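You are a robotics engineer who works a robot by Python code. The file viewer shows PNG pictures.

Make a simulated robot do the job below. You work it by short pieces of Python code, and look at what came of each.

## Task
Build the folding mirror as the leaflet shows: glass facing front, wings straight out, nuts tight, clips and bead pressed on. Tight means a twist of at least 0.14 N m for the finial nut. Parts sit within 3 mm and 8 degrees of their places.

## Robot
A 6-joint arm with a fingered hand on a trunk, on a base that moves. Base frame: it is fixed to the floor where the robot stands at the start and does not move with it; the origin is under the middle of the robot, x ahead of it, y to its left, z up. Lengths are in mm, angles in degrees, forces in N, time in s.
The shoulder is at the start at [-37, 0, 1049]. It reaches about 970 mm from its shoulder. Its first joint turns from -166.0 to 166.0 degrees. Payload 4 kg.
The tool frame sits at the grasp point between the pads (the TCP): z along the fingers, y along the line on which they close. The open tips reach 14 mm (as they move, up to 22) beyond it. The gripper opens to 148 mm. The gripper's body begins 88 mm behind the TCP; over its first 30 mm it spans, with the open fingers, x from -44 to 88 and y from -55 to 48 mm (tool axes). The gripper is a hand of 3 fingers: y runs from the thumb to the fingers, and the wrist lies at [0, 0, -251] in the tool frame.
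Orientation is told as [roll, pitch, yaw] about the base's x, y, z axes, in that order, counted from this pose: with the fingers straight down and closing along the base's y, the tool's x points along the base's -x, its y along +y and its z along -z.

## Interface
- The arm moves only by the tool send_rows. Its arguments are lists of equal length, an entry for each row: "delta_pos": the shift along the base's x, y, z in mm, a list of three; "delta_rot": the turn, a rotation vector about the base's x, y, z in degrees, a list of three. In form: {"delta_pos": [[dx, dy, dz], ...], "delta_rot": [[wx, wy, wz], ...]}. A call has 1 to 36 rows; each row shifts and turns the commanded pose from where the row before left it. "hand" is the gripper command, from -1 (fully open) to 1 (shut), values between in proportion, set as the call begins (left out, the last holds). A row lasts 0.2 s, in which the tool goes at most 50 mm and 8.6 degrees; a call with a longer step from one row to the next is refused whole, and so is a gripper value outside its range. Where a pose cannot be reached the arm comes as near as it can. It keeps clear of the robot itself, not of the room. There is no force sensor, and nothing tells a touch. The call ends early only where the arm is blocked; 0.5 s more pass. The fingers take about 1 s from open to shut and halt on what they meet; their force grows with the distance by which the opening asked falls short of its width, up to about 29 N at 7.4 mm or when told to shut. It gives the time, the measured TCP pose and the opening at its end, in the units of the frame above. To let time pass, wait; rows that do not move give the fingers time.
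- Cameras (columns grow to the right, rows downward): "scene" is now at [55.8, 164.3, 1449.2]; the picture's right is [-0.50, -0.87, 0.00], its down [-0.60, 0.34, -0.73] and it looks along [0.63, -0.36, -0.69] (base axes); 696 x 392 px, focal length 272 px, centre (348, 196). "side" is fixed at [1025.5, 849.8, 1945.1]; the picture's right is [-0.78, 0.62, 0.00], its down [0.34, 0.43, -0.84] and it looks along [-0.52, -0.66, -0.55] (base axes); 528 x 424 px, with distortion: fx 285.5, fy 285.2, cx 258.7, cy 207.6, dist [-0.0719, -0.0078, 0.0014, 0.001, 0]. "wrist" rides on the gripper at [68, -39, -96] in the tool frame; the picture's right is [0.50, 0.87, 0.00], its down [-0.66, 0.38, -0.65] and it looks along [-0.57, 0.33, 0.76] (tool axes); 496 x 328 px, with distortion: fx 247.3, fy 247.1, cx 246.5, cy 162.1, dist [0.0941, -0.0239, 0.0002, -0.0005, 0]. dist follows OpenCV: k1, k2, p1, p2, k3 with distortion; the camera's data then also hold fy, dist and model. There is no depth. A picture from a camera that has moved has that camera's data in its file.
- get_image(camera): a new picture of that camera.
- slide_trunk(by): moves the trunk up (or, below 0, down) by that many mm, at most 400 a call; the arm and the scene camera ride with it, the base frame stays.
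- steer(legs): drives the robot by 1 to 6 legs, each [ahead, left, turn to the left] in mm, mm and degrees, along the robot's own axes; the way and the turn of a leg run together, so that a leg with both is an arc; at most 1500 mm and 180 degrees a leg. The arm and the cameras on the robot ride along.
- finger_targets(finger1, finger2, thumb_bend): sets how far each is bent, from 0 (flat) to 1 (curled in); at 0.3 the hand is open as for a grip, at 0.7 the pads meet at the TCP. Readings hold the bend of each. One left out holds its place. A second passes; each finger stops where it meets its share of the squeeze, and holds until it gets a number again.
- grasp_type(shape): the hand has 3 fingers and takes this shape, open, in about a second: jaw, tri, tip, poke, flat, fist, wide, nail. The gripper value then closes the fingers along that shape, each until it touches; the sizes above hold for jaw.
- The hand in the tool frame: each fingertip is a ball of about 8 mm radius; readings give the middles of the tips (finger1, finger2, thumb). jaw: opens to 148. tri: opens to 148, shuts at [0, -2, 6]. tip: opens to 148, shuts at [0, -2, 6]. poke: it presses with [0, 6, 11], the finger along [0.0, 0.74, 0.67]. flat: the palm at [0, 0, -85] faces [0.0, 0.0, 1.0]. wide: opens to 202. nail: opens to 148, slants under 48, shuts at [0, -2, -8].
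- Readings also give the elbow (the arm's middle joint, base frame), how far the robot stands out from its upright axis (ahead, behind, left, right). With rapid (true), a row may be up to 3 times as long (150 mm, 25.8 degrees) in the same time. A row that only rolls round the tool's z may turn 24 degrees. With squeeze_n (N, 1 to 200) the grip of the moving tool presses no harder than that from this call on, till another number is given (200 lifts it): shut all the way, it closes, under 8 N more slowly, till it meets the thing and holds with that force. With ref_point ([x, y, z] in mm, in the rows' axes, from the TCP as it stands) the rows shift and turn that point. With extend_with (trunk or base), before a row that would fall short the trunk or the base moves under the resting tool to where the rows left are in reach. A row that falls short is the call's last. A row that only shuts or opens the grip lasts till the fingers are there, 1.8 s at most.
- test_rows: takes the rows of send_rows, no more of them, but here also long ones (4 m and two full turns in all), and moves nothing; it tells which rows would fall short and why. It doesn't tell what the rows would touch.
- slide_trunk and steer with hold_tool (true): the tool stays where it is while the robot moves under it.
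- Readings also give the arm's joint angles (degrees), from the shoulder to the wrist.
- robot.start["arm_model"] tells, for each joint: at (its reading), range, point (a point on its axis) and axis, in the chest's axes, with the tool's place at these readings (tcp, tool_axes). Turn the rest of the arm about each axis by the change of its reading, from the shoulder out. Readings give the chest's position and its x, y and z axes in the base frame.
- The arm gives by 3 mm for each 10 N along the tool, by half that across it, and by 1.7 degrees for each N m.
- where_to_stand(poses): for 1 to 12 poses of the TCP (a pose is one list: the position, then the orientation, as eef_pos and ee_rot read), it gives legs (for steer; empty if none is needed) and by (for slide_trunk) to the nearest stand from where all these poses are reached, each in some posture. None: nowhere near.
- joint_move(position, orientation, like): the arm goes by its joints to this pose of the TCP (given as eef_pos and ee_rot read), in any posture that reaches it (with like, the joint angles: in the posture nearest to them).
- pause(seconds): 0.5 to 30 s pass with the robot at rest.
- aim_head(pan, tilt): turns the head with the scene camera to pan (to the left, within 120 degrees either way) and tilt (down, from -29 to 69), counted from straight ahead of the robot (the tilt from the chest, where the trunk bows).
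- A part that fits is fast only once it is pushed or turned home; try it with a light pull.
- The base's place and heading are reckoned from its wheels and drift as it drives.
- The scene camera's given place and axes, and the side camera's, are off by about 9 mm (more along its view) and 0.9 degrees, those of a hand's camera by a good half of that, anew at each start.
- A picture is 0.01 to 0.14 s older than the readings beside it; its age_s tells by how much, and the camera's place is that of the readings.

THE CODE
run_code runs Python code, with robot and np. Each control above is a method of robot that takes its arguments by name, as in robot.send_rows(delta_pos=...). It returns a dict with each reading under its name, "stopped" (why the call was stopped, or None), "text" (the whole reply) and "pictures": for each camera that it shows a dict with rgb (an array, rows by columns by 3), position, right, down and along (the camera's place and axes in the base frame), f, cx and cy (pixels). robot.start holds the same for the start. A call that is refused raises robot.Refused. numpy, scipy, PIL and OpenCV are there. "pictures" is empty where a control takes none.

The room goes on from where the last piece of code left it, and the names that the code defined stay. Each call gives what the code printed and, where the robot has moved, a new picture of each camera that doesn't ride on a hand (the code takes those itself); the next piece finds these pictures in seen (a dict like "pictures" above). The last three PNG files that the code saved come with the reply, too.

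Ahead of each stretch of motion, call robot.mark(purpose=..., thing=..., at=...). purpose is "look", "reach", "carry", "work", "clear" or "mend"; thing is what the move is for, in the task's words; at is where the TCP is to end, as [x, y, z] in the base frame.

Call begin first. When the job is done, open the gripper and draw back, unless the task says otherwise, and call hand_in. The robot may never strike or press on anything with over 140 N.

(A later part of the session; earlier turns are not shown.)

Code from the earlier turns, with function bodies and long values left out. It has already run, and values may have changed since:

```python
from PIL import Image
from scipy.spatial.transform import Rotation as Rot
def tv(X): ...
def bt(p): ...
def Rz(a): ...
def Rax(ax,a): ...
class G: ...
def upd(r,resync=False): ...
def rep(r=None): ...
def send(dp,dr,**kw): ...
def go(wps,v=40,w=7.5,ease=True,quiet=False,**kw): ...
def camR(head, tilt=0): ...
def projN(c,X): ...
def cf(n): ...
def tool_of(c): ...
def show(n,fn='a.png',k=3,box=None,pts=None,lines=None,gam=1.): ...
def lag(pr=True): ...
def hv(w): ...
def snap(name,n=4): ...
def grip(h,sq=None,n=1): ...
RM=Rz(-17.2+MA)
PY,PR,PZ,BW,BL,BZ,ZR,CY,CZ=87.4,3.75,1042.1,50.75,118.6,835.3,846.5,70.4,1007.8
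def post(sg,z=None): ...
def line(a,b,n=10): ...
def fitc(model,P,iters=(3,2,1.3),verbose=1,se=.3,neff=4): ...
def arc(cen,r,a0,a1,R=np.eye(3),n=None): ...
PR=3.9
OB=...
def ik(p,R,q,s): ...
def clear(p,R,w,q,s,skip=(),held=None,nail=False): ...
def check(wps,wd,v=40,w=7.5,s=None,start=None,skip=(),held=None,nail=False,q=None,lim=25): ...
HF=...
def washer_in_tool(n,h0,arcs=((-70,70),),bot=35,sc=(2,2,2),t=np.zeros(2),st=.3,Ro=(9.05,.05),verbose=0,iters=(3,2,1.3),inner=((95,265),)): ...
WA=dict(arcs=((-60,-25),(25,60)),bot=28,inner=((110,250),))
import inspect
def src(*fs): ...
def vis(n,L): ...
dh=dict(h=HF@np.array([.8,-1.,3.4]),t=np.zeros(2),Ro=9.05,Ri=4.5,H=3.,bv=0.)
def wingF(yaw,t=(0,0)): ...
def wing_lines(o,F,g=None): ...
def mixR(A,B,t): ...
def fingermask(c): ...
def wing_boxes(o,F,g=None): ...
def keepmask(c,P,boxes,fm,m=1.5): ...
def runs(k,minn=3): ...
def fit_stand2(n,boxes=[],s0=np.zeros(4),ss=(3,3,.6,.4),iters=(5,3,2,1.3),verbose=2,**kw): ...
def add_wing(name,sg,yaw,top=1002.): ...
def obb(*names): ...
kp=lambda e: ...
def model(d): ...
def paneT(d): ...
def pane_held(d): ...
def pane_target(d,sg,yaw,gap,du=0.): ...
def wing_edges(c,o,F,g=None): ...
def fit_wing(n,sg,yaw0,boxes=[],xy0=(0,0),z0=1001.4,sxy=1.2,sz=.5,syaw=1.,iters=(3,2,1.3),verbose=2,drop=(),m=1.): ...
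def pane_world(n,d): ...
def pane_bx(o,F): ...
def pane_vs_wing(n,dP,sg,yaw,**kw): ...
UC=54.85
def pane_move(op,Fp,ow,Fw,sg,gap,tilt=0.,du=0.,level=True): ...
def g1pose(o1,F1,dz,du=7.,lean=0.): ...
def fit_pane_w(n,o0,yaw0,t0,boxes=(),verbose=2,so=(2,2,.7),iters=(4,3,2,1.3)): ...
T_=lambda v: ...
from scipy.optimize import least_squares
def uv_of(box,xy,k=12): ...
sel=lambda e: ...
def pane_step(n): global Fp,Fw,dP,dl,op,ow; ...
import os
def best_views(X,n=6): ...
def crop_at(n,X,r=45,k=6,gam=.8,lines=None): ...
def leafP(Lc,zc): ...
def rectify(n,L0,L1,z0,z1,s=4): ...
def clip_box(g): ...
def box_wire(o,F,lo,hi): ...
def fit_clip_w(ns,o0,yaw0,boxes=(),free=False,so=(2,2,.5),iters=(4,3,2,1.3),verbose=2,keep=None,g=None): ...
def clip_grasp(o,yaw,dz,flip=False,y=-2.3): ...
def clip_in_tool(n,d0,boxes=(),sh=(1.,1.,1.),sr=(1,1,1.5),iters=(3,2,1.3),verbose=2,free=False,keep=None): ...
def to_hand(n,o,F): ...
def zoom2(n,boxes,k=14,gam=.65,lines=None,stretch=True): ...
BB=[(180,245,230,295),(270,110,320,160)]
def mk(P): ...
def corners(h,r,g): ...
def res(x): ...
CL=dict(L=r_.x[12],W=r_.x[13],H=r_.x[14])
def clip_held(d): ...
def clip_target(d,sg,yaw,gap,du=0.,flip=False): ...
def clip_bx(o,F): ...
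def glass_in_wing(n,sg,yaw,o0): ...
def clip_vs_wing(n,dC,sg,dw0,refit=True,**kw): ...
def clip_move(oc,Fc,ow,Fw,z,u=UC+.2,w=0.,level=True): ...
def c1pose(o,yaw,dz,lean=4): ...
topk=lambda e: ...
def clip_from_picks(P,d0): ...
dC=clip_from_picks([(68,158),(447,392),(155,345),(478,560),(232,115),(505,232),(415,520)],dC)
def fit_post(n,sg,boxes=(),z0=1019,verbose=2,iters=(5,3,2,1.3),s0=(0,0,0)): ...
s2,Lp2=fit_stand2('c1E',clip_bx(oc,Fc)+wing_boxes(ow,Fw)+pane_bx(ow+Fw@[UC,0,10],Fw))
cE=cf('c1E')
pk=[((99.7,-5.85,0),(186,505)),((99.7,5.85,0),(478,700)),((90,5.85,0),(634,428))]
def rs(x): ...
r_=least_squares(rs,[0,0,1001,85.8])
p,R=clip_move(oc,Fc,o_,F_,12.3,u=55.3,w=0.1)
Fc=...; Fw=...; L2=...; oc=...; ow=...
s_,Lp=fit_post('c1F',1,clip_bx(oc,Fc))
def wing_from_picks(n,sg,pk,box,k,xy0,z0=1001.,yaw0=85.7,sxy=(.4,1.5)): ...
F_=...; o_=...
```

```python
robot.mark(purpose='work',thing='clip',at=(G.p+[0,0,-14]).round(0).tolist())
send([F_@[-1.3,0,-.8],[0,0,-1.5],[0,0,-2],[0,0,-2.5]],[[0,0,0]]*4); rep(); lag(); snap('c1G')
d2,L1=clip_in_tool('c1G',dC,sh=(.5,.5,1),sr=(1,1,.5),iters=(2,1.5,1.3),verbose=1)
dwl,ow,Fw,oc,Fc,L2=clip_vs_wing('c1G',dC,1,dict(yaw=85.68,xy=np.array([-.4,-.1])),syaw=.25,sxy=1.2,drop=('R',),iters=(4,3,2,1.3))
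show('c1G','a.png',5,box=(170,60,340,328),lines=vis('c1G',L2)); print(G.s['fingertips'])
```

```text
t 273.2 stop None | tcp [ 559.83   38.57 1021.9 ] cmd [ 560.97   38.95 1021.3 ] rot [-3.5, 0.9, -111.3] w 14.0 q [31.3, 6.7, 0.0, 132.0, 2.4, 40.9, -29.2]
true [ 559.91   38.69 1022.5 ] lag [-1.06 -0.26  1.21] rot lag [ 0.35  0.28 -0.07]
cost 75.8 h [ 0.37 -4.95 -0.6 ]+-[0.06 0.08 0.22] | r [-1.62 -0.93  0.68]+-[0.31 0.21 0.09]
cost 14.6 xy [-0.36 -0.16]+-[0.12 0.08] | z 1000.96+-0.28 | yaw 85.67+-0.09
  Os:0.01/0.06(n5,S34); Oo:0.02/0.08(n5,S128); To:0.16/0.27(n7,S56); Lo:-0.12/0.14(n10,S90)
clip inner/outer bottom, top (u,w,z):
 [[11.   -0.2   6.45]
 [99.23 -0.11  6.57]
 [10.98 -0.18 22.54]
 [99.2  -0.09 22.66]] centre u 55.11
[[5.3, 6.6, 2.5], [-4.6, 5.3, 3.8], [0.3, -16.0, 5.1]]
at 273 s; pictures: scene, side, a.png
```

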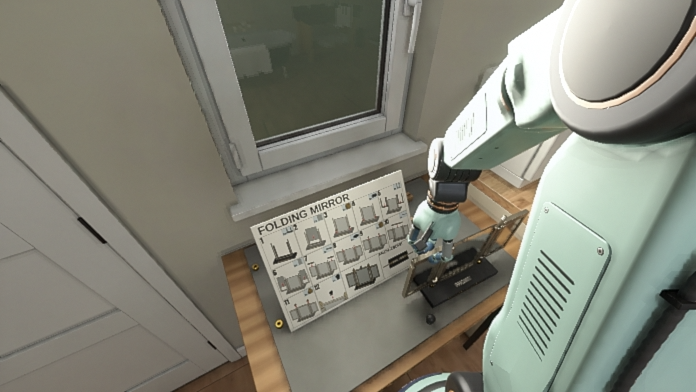

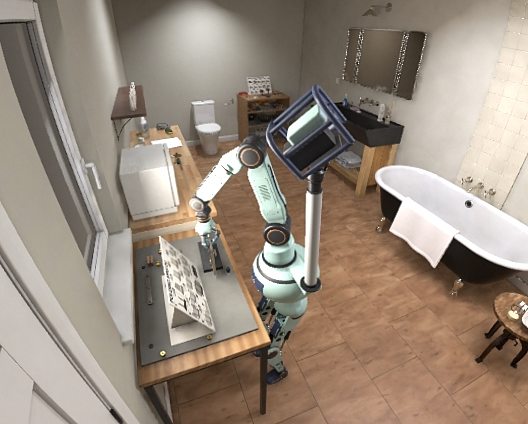

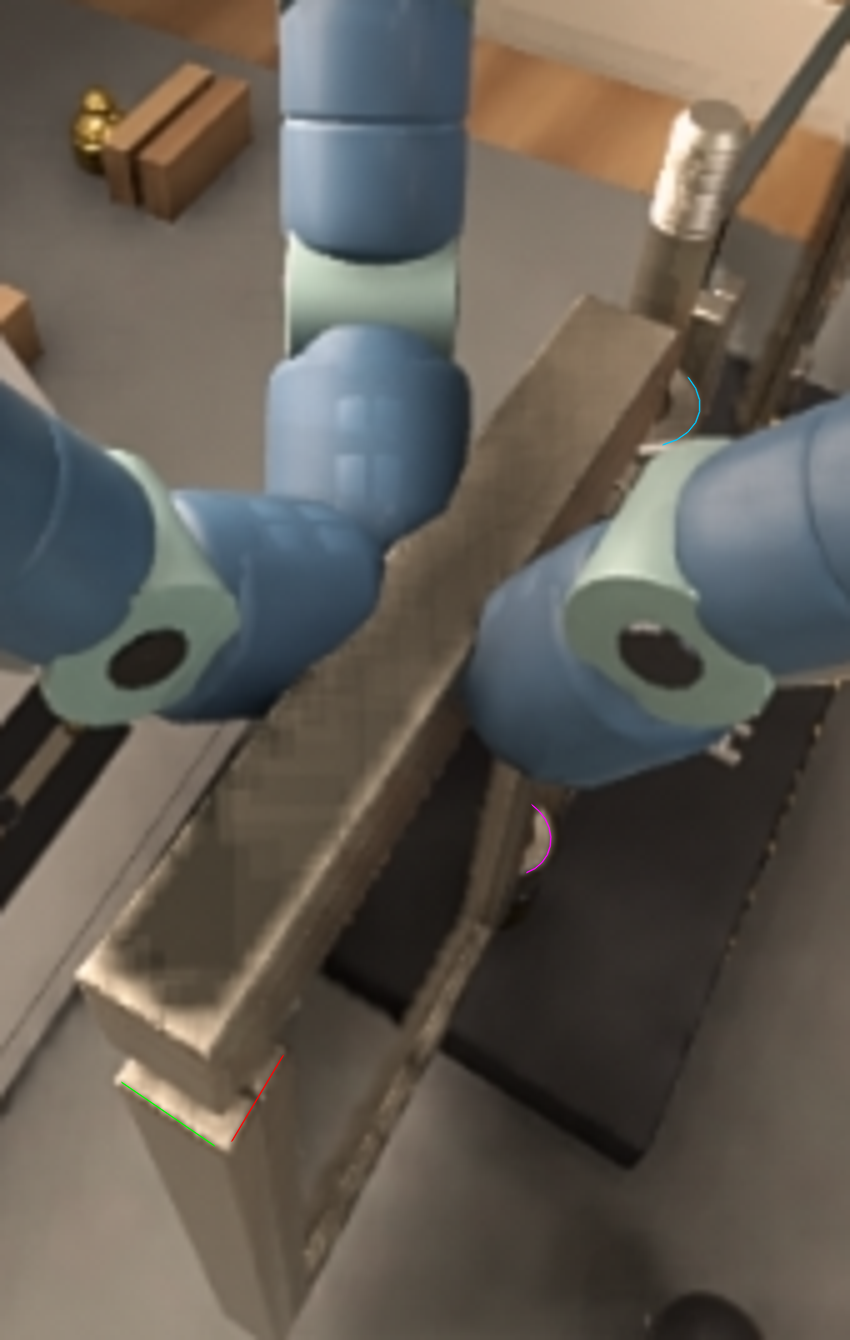

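```python
send([[0,0,-3],[0,0,-3],[0,0,-2.5],[0,0,-2],[0,0,-1.5]],[[0,0,0]]*5); rep(); lag(); snap('c1H')
d2,L1=clip_in_tool('c1H',dC,sh=(.5,.5,1),sr=(1,1,.5),iters=(2,1.5,1.3),verbose=1)
_=clip_vs_wing('c1H',d2,1,dwl,syaw=.5,sxy=1.2,drop=('R',),iters=(4,3,2,1.3))
send([[0,0,4],[0,0,3.5],[0,0,2.5]],[[0,0,0]]*3); rep(); lag(); snap('c1I')
d2,L1=clip_in_tool('c1I',dC,sh=(.5,.5,1),sr=(1,1,.5),iters=(2,1.5,1.3),verbose=1)
_=clip_vs_wing('c1I',d2,1,dwl,syaw=.5,sxy=1.2,z0=1003,sz=3,drop=('R',),iters=(5,3,2,1.3))
ims=[]
for n in['c1H','c1I']: show(n,'t.png',5,box=(170,40,330,328)); ims.append(np.array(Image.open('t.png')))
os.remove('t.png'); Image.fromarray(np.hstack(ims)).save('a.png')
```

```text
t 274.6 stop None | tcp [ 560.71   38.11 1014.4 ] cmd [ 560.97   38.95 1009.3 ] rot [-3.2, 0.7, -111.3] w 14.4 q [31.4, 7.7, 0.0, 132.6, 2.5, 39.1, -29.4]
true [ 559.83   37.89 1013.89] lag [-1.14 -1.05  4.59] rot lag [ 0.13  0.06 -0.03]
cost 61.8 h [ 0.13 -5.02 -1.17]+-[0.05 0.08 0.2 ] | r [-1.7  -0.9   0.34]+-[0.3  0.19 0.09]
cost 18.4 xy [ 0.51 -0.05]+-[0.13 0.09] | z 1000.55+-0.32 | yaw 85.74+-0.47
  Oo:0.12/0.20(n5,S128); To:0.14/0.33(n8,S48); Lo:-0.13/0.13(n9,S98)
clip inner/outer bottom, top (u,w,z):
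 [[ 9.42  0.98 -1.15]
 [97.65  0.76 -1.44]
 [ 9.47  0.54 14.94]
 [97.7   0.32 14.65]] centre u 53.54
t 275.7 stop None | tcp [ 560.29   37.77 1019.4 ] cmd [ 560.97   38.95 1019.3 ] rot [-3.3, 0.8, -111.4] w 13.9 q [31.5, 6.9, 0.0, 132.2, 2.5, 40.2, -29.4]
true [ 560.32   36.85 1019.64] lag [-0.65 -2.09  0.34] rot lag [ 0.19  0.13 -0.03]
cost 78.2 h [ 0.09 -4.87 -0.43]+-[0.06 0.08 0.23] | r [-1.37 -0.51  1.08]+-[0.32 0.23 0.11]
cost 18.9 xy [ 0.23 -1.25]+-[0.14 0.08] | z 1004.14+-0.29 | yaw 85.47+-0.1
  Os:0.07/0.39(n5,S32); Oo:0.02/0.11(n5,S132); To:0.24/0.24(n8,S46); Lo:-0.50/0.50(n10,S88)
clip inner/outer bottom, top (u,w,z):
 [[ 9.72  0.77 -0.04]
 [97.94 -0.21  0.3 ]
 [ 9.65  0.21 16.04]
 [97.88 -0.76 16.39]] centre u 53.83
at 276 s; pictures: scene, side, a.png
```

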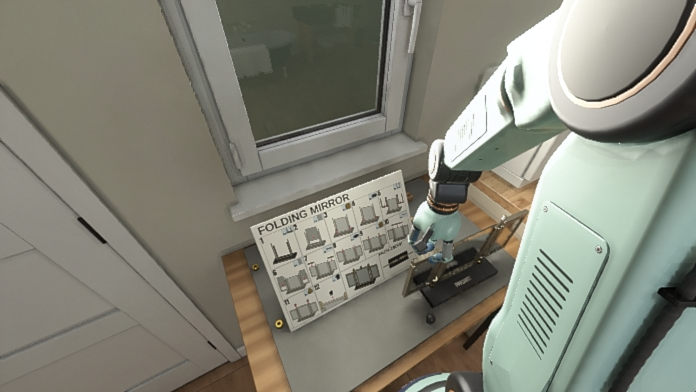

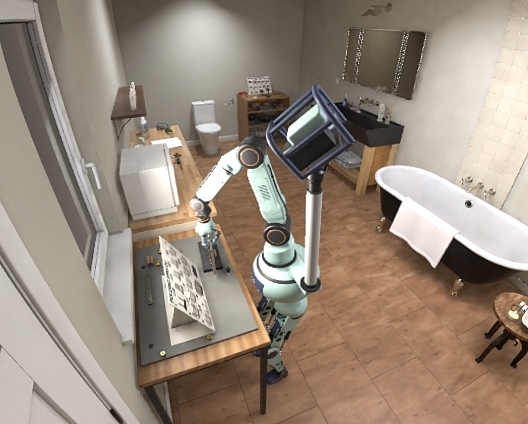

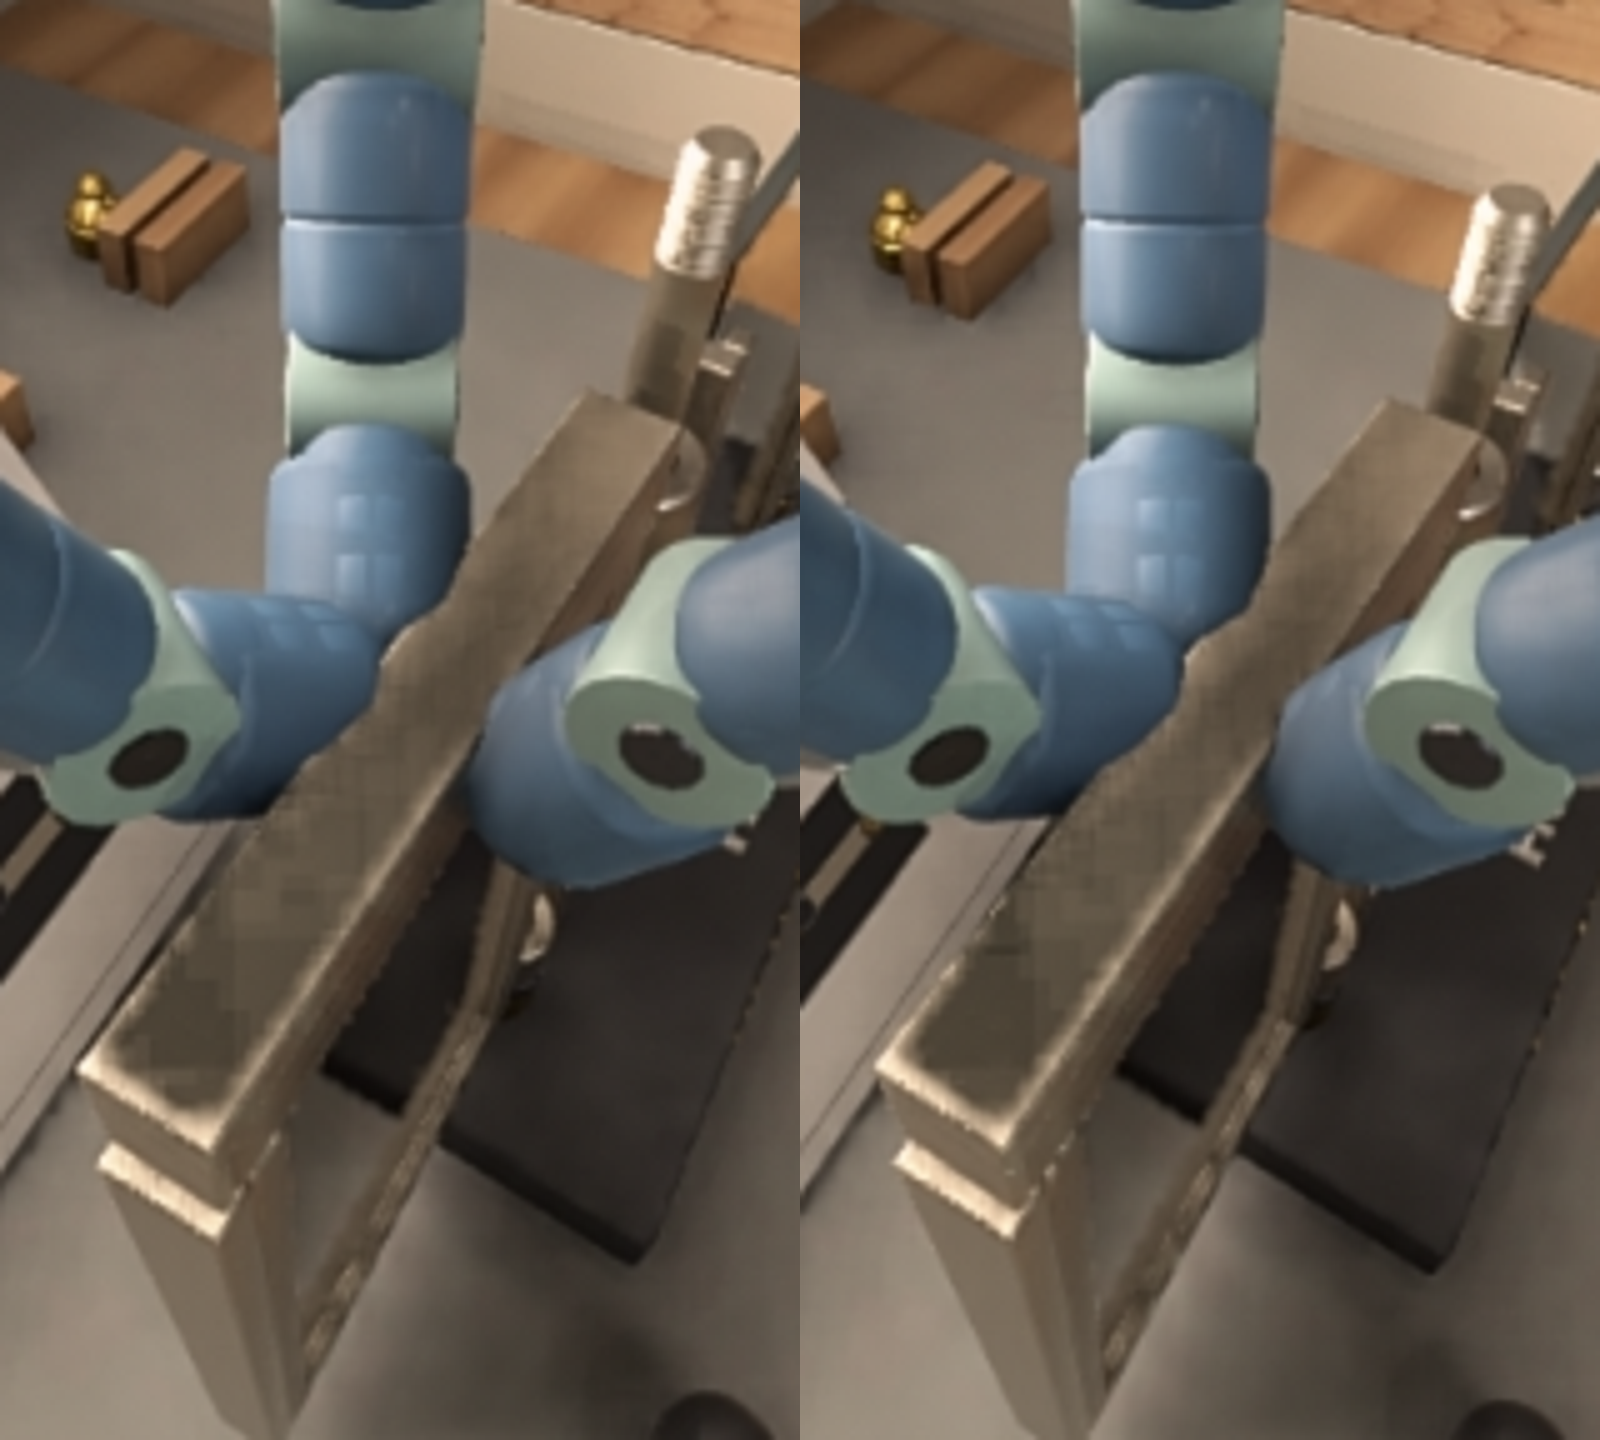

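```python
send([[0,0,-2.5],[0,0,-2.6]],[[0,0,0]]*2); rep(); lag()
robot.mark(purpose='clear',thing='clip',at=(G.p+[0,0,65]).round(0).tolist())
grip(hv(38),n=2); snap('c1J')
_=fit_wing('c1J',1,85.6,clip_bx(*pane_world('c1I',d2)),drop=('R',)); dwl=_[0]; add_wing('wL',1,dwl['yaw'],1017.5)
show('c1J','a.png',2)
for n in G.pics:
    if n[:2] in('w1','w3'): s_=G.pics[n]['s']; print(n,s_['gripper_width'],s_['fingertips'],tv(s_['eef_pos']).round(1))
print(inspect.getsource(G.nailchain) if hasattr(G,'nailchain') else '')
for k in('sill','wall'): print(k,tv(OB[k][1]),(Rz(17.2)@OB[k][2]).round(4),OB[k][3])
```

```text
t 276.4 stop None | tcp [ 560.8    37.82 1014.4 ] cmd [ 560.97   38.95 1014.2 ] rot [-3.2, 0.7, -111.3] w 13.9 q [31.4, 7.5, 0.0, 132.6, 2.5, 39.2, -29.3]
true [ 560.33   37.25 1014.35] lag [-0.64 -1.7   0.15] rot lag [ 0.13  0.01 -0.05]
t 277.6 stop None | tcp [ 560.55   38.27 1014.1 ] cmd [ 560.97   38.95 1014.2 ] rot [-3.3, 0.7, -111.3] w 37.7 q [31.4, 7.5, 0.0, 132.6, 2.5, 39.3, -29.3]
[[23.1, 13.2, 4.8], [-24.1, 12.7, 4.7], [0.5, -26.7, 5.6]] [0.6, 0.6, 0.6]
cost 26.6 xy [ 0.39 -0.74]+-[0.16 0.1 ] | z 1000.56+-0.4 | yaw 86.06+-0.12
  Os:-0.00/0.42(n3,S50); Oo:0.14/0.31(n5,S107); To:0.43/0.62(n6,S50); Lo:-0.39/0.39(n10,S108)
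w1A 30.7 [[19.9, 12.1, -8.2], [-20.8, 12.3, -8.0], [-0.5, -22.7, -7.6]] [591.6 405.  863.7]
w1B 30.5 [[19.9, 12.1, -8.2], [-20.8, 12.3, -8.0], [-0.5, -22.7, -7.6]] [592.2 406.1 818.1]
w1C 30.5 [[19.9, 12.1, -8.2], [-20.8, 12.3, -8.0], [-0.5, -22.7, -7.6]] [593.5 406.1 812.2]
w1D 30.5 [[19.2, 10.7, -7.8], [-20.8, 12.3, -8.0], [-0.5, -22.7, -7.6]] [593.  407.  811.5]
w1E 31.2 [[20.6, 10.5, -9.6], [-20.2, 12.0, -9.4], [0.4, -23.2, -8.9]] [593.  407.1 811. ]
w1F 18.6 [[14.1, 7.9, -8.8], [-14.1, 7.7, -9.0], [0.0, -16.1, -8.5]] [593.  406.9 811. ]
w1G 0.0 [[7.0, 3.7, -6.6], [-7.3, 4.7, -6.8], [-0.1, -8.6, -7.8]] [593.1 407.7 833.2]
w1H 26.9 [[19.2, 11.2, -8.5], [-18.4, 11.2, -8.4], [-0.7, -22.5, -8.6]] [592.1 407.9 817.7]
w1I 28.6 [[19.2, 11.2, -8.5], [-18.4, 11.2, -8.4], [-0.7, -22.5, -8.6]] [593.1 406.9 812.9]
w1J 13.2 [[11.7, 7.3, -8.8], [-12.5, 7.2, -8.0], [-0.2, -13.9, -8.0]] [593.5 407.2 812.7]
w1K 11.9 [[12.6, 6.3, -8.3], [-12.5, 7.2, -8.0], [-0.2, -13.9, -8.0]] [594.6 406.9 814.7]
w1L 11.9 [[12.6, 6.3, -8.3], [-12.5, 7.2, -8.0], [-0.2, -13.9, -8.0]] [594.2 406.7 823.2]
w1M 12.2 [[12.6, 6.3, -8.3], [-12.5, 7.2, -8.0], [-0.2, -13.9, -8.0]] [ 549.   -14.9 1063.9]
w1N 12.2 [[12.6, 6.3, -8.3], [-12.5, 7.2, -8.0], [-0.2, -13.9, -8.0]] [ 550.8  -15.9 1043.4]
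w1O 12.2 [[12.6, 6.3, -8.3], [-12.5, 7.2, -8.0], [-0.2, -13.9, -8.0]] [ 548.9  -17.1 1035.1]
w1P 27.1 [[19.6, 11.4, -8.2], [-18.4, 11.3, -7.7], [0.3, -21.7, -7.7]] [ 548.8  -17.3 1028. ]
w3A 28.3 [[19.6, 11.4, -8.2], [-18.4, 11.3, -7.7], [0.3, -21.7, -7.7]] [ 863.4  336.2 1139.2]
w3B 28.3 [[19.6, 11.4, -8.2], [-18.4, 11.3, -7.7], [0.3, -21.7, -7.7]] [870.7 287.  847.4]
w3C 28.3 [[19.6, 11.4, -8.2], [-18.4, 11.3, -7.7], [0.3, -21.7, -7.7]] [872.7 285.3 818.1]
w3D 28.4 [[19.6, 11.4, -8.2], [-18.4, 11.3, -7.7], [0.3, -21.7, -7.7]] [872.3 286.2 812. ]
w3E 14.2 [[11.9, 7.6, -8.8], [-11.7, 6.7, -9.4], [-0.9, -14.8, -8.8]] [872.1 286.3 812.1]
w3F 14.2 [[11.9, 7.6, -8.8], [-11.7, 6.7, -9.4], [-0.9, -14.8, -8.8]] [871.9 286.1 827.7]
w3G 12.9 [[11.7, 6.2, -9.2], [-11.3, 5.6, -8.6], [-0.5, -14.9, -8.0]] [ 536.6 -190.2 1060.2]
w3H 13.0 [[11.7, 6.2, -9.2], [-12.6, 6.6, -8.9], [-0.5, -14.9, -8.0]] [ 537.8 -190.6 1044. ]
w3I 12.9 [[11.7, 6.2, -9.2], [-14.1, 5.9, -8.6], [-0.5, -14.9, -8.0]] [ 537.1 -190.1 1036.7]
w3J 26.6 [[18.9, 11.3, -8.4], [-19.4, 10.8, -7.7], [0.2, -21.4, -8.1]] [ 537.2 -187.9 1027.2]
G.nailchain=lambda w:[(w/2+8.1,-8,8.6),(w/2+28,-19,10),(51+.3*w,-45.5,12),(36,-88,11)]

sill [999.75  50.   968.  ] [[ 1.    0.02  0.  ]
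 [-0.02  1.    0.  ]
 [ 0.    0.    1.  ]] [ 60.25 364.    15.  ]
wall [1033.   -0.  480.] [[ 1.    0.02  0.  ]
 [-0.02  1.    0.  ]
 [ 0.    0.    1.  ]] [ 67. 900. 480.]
at 278 s; pictures: scene, side, a.png
```

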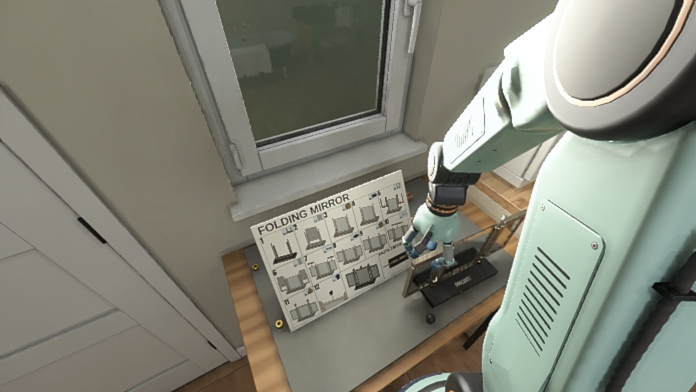

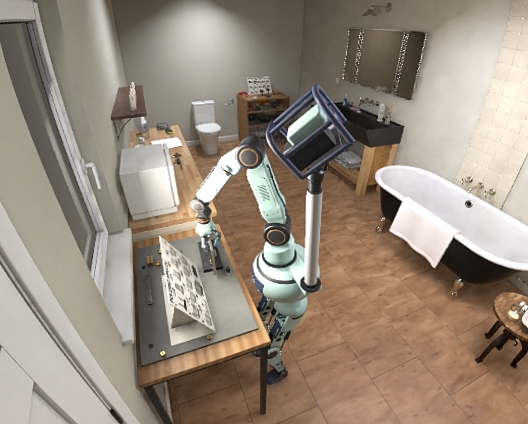

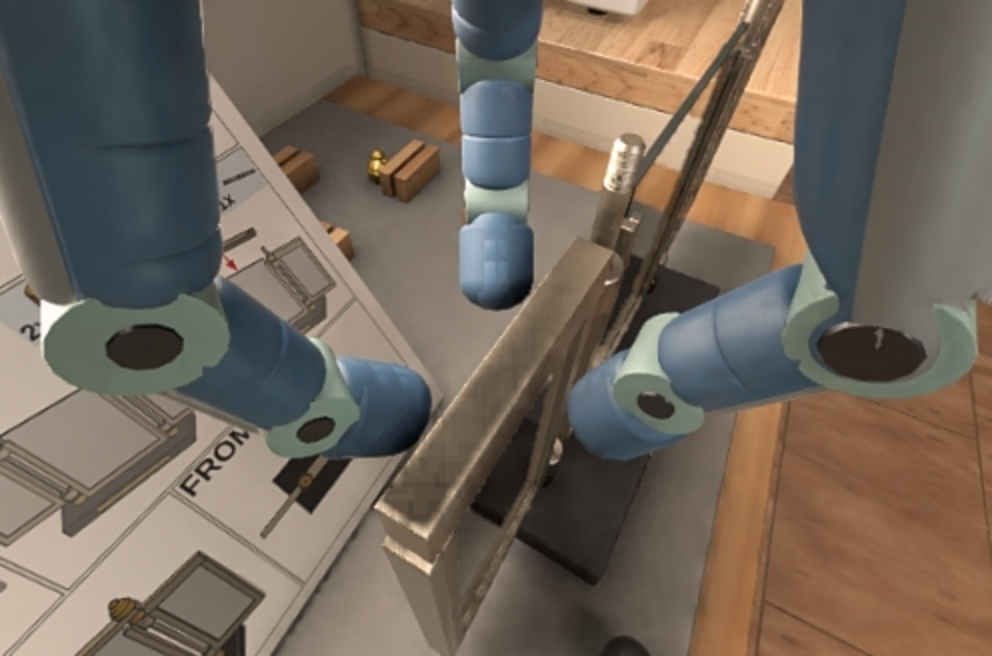

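```python
w2=bt((908,343.4,812.3))
def wpose(w,head,lean,z,dv=0.):
    R=Rax(T_((0,1,0)),-lean)@camR(head); p=w+T_((dv,0,0))-R@np.array([.45,-.75,0]); p[2]=z; return p,R
for head in(-50,-60,-70):
    for lean in(0,2,3,4,6):
        out=[]
        for z,dv in((811.5,0),(818,0),(835,-12)):
            p,R=wpose(w2,head,lean,z,dv); q,e=ik(p,R,np.array([-10,55,0,70,0,50,10.]),G.s); out.append(clear(p,R,29,q,G.s,skip=('mat',),nail=True)[:2 if z>812 else 4])
        print(head,lean,(R[:,2]@Rz(-17.2)).round(2),q.round(0),out)
```

```text
-50 0 [ 0.  0. -1.] [-12.  60.   0.  68.  -1.  48.   3.] [[(2.5, 'sill', 'body-136'), (10.7, 'wall', 'body-100'), (24.0, 'leaf', 'forearm'), (28.7, 'wallL', 'body-100')], [(-2.6, 'sill', 'body-136'), (10.7, 'wall', 'body-100')], [(2.4, 'sill', 'body-124'), (22.7, 'wall', 'body-100')]]
-50 2 [ 0.03  0.   -1.  ] [-12.  59.   0.  71.  -2.  44.   3.] [[(3.7, 'sill', 'body-136'), (12.9, 'wall', 'finger'), (21.2, 'leaf', 'forearm'), (28.4, 'leaffoot', 'finger')], [(2.1, 'sill', 'body-136'), (12.9, 'wall', 'finger')], [(3.2, 'sill', 'body-112'), (24.9, 'wall', 'finger')]]
-50 3 [ 0.05 -0.   -1.  ] [-12.  58.   0.  72.  -2.  42.   4.] [[(5.5, 'sill', 'body-136'), (13.7, 'wall', 'finger'), (19.9, 'leaf', 'forearm'), (27.4, 'leaffoot', 'finger')], [(4.5, 'sill', 'body-136'), (13.7, 'wall', 'finger')], [(4.3, 'sill', 'body-112'), (25.7, 'wall', 'finger')]]
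-50 4 [ 0.07  0.   -1.  ] [-12.  58.   0.  73.  -3.  41.   4.] [[(7.5, 'sill', 'body-136'), (14.6, 'wall', 'finger'), (17.7, 'leaf', 'forearm'), (26.4, 'leaffoot', 'finger')], [(5.6, 'sill', 'body-124'), (14.6, 'wall', 'finger')], [(5.8, 'sill', 'body-112'), (26.6, 'wall', 'finger')]]
-50 6 [ 0.1  -0.   -0.99] [-13.  57.   0.  76.  -4.  37.   5.] [[(12.0, 'sill', 'body-136'), (13.1, 'leaf', 'forearm'), (16.3, 'wall', 'finger'), (24.5, 'leaffoot', 'finger')], [(6.8, 'sill', 'body-124'), (16.3, 'wall', 'finger')], [(9.5, 'sill', 'body-112'), (22.0, 'leaf', 'forearm')]]
-60 0 [ 0.  0. -1.] [-12.  60.   0.  68.  -1.  48.  13.] [[(2.5, 'sill', 'body-136'), (10.6, 'wall', 'body-100'), (23.9, 'leaf', 'forearm'), (27.9, 'wallL', 'body-100')], [(-2.7, 'sill', 'body-136'), (10.6, 'wall', 'body-100')], [(2.3, 'sill', 'body-124'), (22.6, 'wall', 'body-100')]]
-60 2 [ 0.03  0.   -1.  ] [-12.  59.   0.  71.  -2.  44.  13.] [[(3.7, 'sill', 'body-136'), (14.1, 'wall', 'body-100'), (21.2, 'leaf', 'forearm'), (27.6, 'leaffoot', 'finger')], [(2.1, 'sill', 'body-136'), (14.1, 'wall', 'body-100')], [(3.2, 'sill', 'body-112'), (26.1, 'wall', 'body-100')]]
-60 3 [ 0.05 -0.   -1.  ] [-12.  58.   0.  72.  -2.  42.  14.] [[(5.4, 'sill', 'body-136'), (15.9, 'wall', 'body-100'), (19.9, 'leaf', 'forearm'), (26.6, 'leaffoot', 'finger')], [(4.5, 'sill', 'body-136'), (15.9, 'wall', 'body-100')], [(4.3, 'sill', 'body-112'), (27.9, 'wall', 'body-100')]]
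-60 4 [ 0.07  0.   -1.  ] [-12.  58.   0.  73.  -3.  41.  14.] [[(7.5, 'sill', 'body-136'), (17.7, 'leaf', 'forearm'), (17.7, 'wall', 'body-100'), (25.6, 'leaffoot', 'finger')], [(5.6, 'sill', 'body-124'), (17.7, 'wall', 'body-100')], [(5.8, 'sill', 'body-112'), (26.7, 'leaf', 'forearm')]]
-60 6 [ 0.1  -0.   -0.99] [-13.  57.   0.  76.  -4.  37.  15.] [[(12.0, 'sill', 'body-136'), (13.1, 'leaf', 'forearm'), (21.4, 'wall', 'body-100'), (23.6, 'leaffoot', 'finger')], [(6.8, 'sill', 'body-124'), (17.4, 'leaf', 'forearm')], [(9.4, 'sill', 'body-112'), (22.0, 'leaf', 'forearm')]]
-70 0 [ 0.  0. -1.] [-12.  60.   0.  68.  -1.  48.  23.] [[(2.5, 'sill', 'body-136'), (11.0, 'wall', 'body-100'), (23.9, 'leaf', 'forearm'), (28.1, 'wallL', 'body-100')], [(-2.4, 'sill', 'body-136'), (11.0, 'wall', 'body-100')], [(2.7, 'sill', 'body-124'), (23.0, 'wall', 'body-100')]]
-70 2 [ 0.03  0.   -1.  ] [-12.  59.   0.  71.  -2.  44.  23.] [[(3.9, 'sill', 'body-136'), (14.5, 'wall', 'body-100'), (21.2, 'leaf', 'forearm'), (28.0, 'leaffoot', 'finger')], [(2.4, 'sill', 'body-136'), (14.5, 'wall', 'body-100')], [(3.4, 'sill', 'body-112'), (26.5, 'wall', 'body-100')]]
-70 3 [ 0.05 -0.   -1.  ] [-12.  58.   0.  72.  -2.  42.  24.] [[(5.7, 'sill', 'body-136'), (15.7, 'wall', 'finger'), (19.9, 'leaf', 'forearm'), (27.0, 'leaffoot', 'finger')], [(4.8, 'sill', 'body-136'), (15.7, 'wall', 'finger')], [(4.6, 'sill', 'body-112'), (27.7, 'wall', 'finger')]]
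-70 4 [ 0.07  0.   -1.  ] [-12.  58.   0.  73.  -3.  41.  24.] [[(7.7, 'sill', 'body-136'), (16.5, 'wall', 'finger'), (17.7, 'leaf', 'forearm'), (26.0, 'leaffoot', 'finger')], [(5.7, 'sill', 'body-124'), (16.5, 'wall', 'finger')], [(6.1, 'sill', 'body-112'), (26.7, 'leaf', 'forearm')]]
-70 6 [ 0.1  -0.   -0.99] [-13.  57.   0.  76.  -4.  37.  25.] [[(12.3, 'sill', 'body-136'), (13.1, 'leaf', 'forearm'), (18.2, 'wall', 'finger'), (24.1, 'leaffoot', 'finger')], [(7.0, 'sill', 'body-124'), (17.3, 'leaf', 'forearm')], [(9.8, 'sill', 'body-112'), (22.0, 'leaf', 'forearm')]]
at 278 s; pictures: none, as the robot has not moved
```

```python
pG,RG=wpose(w2,-60,3.5,811.2); pH,RH=wpose(w2,-60,3.5,836,-20)
w_a=[(G.p+[0,0,25],G.R,16),(G.p+T_((8,10,62)),G.R,26),(bt((650,135,1135)),camR(-63))]
q=check(w_a,38,lim=30)
print(clear(*w_a[-1],148,q,G.s)[:3])
w_b=[(bt((770,255,1140)),camR(-63)),(bt((850,320,1115)),camR(-62)),(bt((876,340,1040)),camR(-61)),(bt((880,343,940)),mixR(camR(-60),RH,.6)),(bt((883,343.4,870)),RH,30),(pH,RH,16)]
q=check(w_b,29,start=w_a[-1][:2],q=q,nail=True,lim=30)
check([(wpose(w2,-60,3.5,818,-1)[0],RG),(pG,RG)],29,start=(pH,RH),q=q,nail=True,v=6,lim=30)
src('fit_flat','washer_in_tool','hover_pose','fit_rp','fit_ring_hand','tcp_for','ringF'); print(WA, dh)
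```

```text
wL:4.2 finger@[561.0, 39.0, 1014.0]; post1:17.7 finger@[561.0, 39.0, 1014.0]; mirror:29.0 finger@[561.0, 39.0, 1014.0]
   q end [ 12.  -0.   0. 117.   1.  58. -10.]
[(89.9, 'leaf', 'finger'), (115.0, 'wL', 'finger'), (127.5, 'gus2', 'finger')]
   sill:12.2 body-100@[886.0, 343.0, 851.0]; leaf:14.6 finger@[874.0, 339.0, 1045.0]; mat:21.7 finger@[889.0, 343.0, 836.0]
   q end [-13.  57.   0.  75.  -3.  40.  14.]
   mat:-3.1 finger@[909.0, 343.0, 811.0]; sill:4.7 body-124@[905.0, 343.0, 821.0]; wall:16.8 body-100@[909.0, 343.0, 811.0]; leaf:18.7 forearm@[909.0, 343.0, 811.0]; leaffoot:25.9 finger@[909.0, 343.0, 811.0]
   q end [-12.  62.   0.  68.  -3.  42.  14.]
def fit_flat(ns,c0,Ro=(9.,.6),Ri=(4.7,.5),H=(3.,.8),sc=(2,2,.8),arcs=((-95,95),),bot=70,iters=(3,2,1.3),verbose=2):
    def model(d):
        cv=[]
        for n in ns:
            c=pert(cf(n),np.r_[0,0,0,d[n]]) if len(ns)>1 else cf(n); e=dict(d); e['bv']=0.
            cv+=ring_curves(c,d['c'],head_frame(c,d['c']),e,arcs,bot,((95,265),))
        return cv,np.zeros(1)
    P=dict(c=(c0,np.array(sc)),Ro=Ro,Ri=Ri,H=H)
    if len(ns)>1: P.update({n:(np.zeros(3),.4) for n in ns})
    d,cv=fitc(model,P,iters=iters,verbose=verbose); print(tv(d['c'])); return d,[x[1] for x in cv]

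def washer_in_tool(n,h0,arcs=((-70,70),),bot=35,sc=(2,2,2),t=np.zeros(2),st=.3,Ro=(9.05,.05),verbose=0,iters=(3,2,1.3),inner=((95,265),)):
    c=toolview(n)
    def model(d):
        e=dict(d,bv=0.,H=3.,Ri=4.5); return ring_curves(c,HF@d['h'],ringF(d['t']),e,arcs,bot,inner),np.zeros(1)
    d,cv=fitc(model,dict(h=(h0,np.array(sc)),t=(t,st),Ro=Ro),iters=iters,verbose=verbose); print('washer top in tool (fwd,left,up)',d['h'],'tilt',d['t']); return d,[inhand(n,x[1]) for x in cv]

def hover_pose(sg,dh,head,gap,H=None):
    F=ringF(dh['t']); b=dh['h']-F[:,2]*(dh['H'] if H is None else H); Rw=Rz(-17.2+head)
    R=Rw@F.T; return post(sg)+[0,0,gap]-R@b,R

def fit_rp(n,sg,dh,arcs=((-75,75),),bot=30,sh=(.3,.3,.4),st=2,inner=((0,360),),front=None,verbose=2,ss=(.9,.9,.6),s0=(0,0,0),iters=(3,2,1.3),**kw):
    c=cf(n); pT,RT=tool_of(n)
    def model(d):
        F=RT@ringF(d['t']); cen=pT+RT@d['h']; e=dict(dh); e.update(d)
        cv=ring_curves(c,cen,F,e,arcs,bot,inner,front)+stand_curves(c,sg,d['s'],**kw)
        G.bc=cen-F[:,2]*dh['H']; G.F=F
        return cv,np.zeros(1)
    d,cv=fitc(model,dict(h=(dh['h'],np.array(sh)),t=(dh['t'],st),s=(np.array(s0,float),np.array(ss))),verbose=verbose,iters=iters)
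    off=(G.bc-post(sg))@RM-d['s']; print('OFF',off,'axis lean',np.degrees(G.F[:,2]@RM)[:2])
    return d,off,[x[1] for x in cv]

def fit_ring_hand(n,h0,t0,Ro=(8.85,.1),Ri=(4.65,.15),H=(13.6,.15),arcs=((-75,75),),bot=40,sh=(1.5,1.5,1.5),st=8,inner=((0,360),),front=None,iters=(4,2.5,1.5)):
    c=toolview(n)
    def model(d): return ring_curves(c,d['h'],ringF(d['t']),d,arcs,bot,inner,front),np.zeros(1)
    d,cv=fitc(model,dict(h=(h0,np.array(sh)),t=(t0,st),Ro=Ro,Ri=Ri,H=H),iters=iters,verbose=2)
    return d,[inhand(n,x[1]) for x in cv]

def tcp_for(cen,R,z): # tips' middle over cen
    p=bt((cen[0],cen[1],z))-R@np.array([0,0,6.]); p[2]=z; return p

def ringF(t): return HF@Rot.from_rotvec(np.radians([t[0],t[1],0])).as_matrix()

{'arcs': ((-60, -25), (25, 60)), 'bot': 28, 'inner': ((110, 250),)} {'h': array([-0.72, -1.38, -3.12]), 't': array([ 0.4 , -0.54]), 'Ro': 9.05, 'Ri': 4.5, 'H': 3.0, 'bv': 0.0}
at 278 s; pictures: none, as the robot has not moved
```

```python
w_b=[(bt((775,255,1142)),camR(-63)),(bt((862,320,1120)),camR(-62)),(bt((887,340,1045)),camR(-61)),(bt((884,343,960)),mixR(camR(-60),RH,.6)),(bt((883,343.4,875)),RH,30),(pH,RH,16)]
check(w_b,29,start=w_a[-1][:2],q=ik(*w_a[-1][:2],np.array(G.s['joint angles']),G.s)[0],nail=True,lim=30)
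robot.mark(purpose='reach',thing='washer',at=pG.round(0).tolist())
go(w_a,40); upd(robot.grasp_type(shape='nail')); rep()
go(w_b,38,hand=hv(29)); lag(); snap('w2A')
show('w2A','a.png',3,pts=[w2+[0,0,3]])
```

```text
sill:11.9 body-100@[886.0, 343.0, 852.0]; mat:21.7 finger@[889.0, 343.0, 836.0]; leaf:24.7 finger@[887.0, 340.0, 1033.0]
   q end [-13.  57.   0.  75.  -3.  40.  14.]
t 279.7 stop None | tcp [ 647.75  134.98 1136.1 ] cmd [ 650.  135. 1135.] rot [-0.2, 0.2, -110.0] w 37.8 q [12.2, -0.5, 0.0, 117.2, 1.3, 59.0, -10.1]
t 280.6 stop None | tcp [ 648.62  134.2  1136.2 ] cmd [ 650.  135. 1135.] rot [-0.2, 0.3, -110.0] w 142.3 q [12.3, -0.4, 0.0, 117.2, 1.4, 58.9, -10.2]
t 284.8 stop None | tcp [887.59 342.59 837.6 ] cmd [888.75 342.95 836.  ] rot [3.2, 0.2, -107.1] w 29.0 q [-12.4, 56.5, 0.0, 75.4, -2.2, 40.3, 13.8]
true [887.76 341.55 836.98] lag [-0.99 -1.4   0.98] rot lag [ 0.27  0.28 -0.04]
at 285 s; pictures: scene, side, a.png
```

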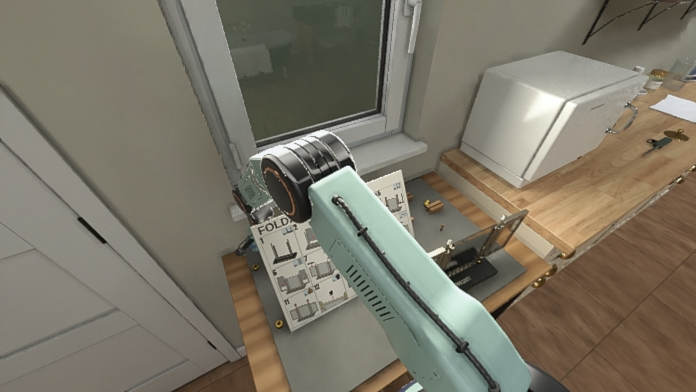

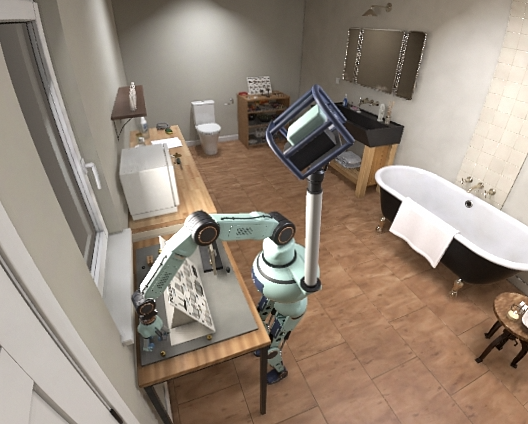

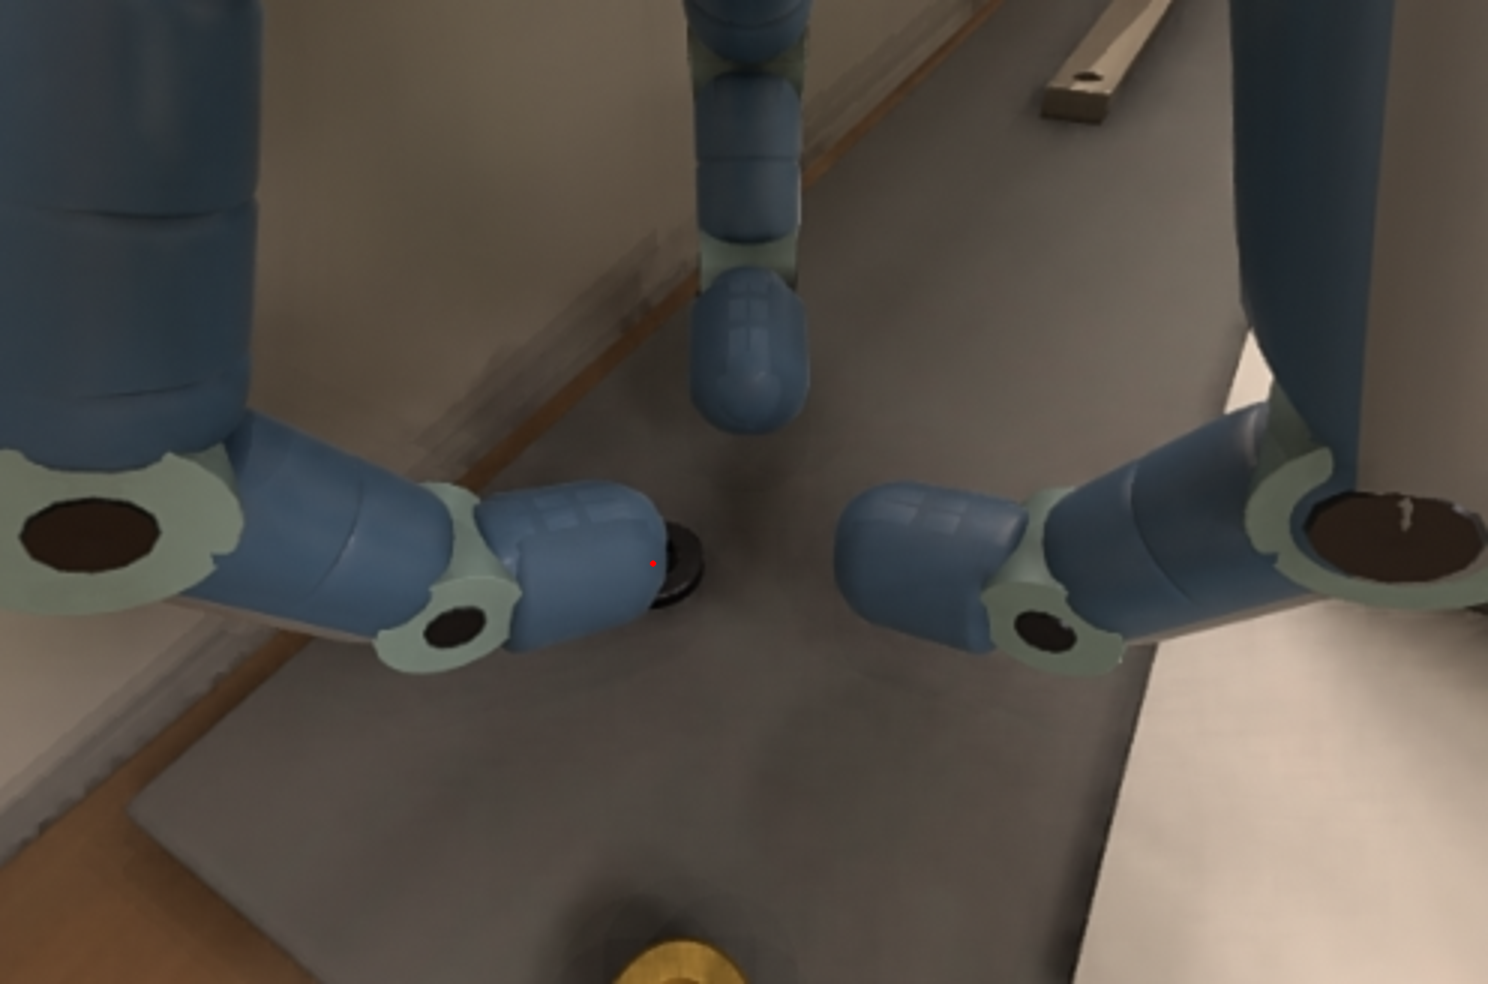

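```python
p818,_R=wpose(w2,-60,3.5,818.0); off=T_((.8,1.,-.5))
go([(p818+off+T_((-10,0,4)),RG,9),(p818+off,RG,6)],8); lag(); snap('w2B')
pT,RT=tool_of('w2B'); h0=HF.T@((w2+[0,0,3]-pT)@RT); print(h0); t0=np.degrees(Rot.from_matrix(HF.T@RT.T@Rz(-17.2-60)).as_rotvec())[:2]; print(t0)
d_,L=washer_in_tool('w2B',h0,t=t0,sc=(2,2,.7),verbose=2); show('w2B','a.png',6,box=(150,110,350,240),lines=vis('w2B',L),gam=.7)
wc=pT+RT@HF@d_['h']; print(tv(wc))
```

```text
t 286.4 stop None | tcp [908.83 343.62 817.5 ] cmd [909.55 343.95 817.5 ] rot [3.2, 0.3, -107.1] w 29.0 q [-12.1, 61.4, 0.0, 68.2, -2.0, 42.7, 13.3]
true [908.8  343.38 817.84] lag [-0.75 -0.57  0.34] rot lag [ 0.3   0.32 -0.09]
[-0.48 -0.81 -2.5 ]
[-2.9   1.34]
cost 8.0 h [-0.43 -0.55 -2.47]+-[0.39 0.1  0.53] | t [-2.92  1.35]+-[0.3  0.29] | Ro 9.06+-0.04
  out:0.02/0.16(n14,S15); in:0.25/0.31(n16,S18); bot:-0.10/0.11(n9,S40)
washer top in tool (fwd,left,up) [-0.43 -0.55 -2.47] tilt [-2.92  1.35]
[908.25 343.49 815.34]
at 286 s; pictures: scene, side, a.png
```

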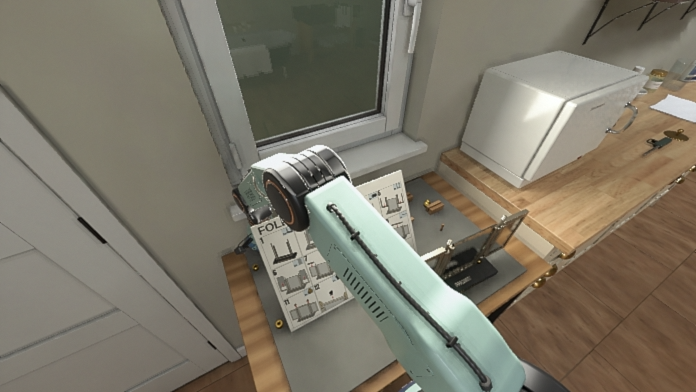

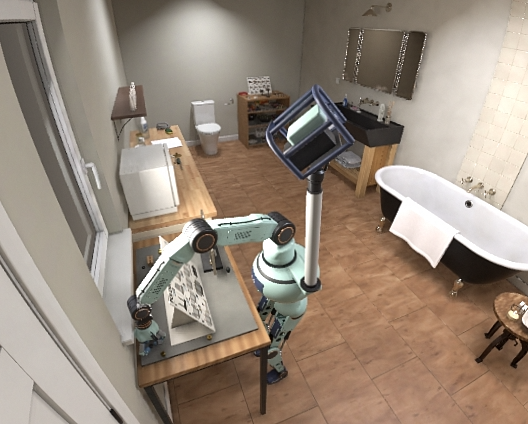

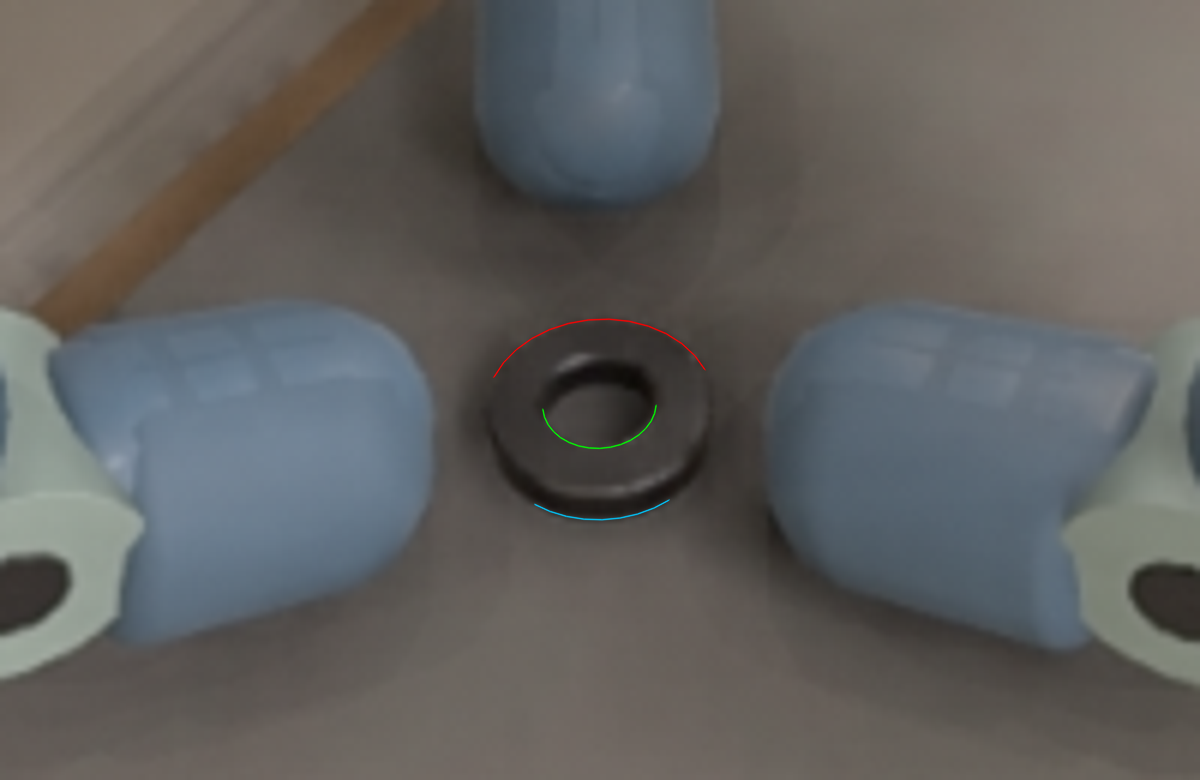

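```python
Rn=Rax(T_((0,1,0)),1.0)@G.R
go([(G.p+T_((.1,.9,-3)),mixR(G.R,Rn,.5),3),(G.p+T_((.1,.9,-5.6)),Rn,3)],3,2,ease=False); lag()
grip(1,5,1); grip(1,5,3); snap('w2C')
d_,L=washer_in_tool('w2C',np.array([.8,-1,3.0]),t=np.array([-2,1.]),verbose=2,**WA); show('w2C','a.png',6,box=(150,110,350,240),lines=vis('w2C',L),gam=.7)
```

```text
t 287.2 stop None | tcp [907.58 344.28 811.9 ] cmd [909.65 344.85 811.9 ] rot [2.7, 0.1, -107.1] w 29.1 q [-12.1, 62.3, 0.0, 66.9, -2.1, 43.7, 13.4]
true [908.28 344.22 813.07] lag [-1.37 -0.63  1.17] rot lag [ 0.13 -0.11 -0.1 ]
t 288.7 stop None | tcp [907.52 344.15 811.8 ] cmd [909.65 344.85 811.9 ] rot [2.7, 0.1, -107.1] w 12.8 q [-12.1, 62.3, 0.0, 67.0, -2.1, 43.6, 13.3]
[[11.8, 6.0, -8.2], [-12.0, 7.4, -7.9], [-0.2, -14.6, -8.5]] [0.72, 0.72, 0.6]
t 289.4 stop None | tcp [907.61 344.18 811.8 ] cmd [909.65 344.85 811.9 ] rot [2.7, 0.1, -107.1] w 12.8 q [-12.1, 62.3, 0.0, 67.0, -2.1, 43.6, 13.3]
[[11.8, 6.0, -8.2], [-12.0, 7.4, -7.9], [-0.2, -14.6, -8.5]] [0.72, 0.72, 0.6]
cost 13.5 h [ 0.97 -0.76  3.02]+-[0.53 0.1  0.65] | t [-2.03  1.03]+-[0.29 0.3 ] | Ro 9.05+-0.05
  out:-0.09/0.27(n3,S16); out:0.05/0.10(n4,S13); in:0.01/0.19(n13,S10); bot:-0.01/0.07(n8,S35)
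washer top in tool (fwd,left,up) [ 0.97 -0.76  3.02] tilt [-2.03  1.03]
at 289 s; pictures: scene, side, a.png
```

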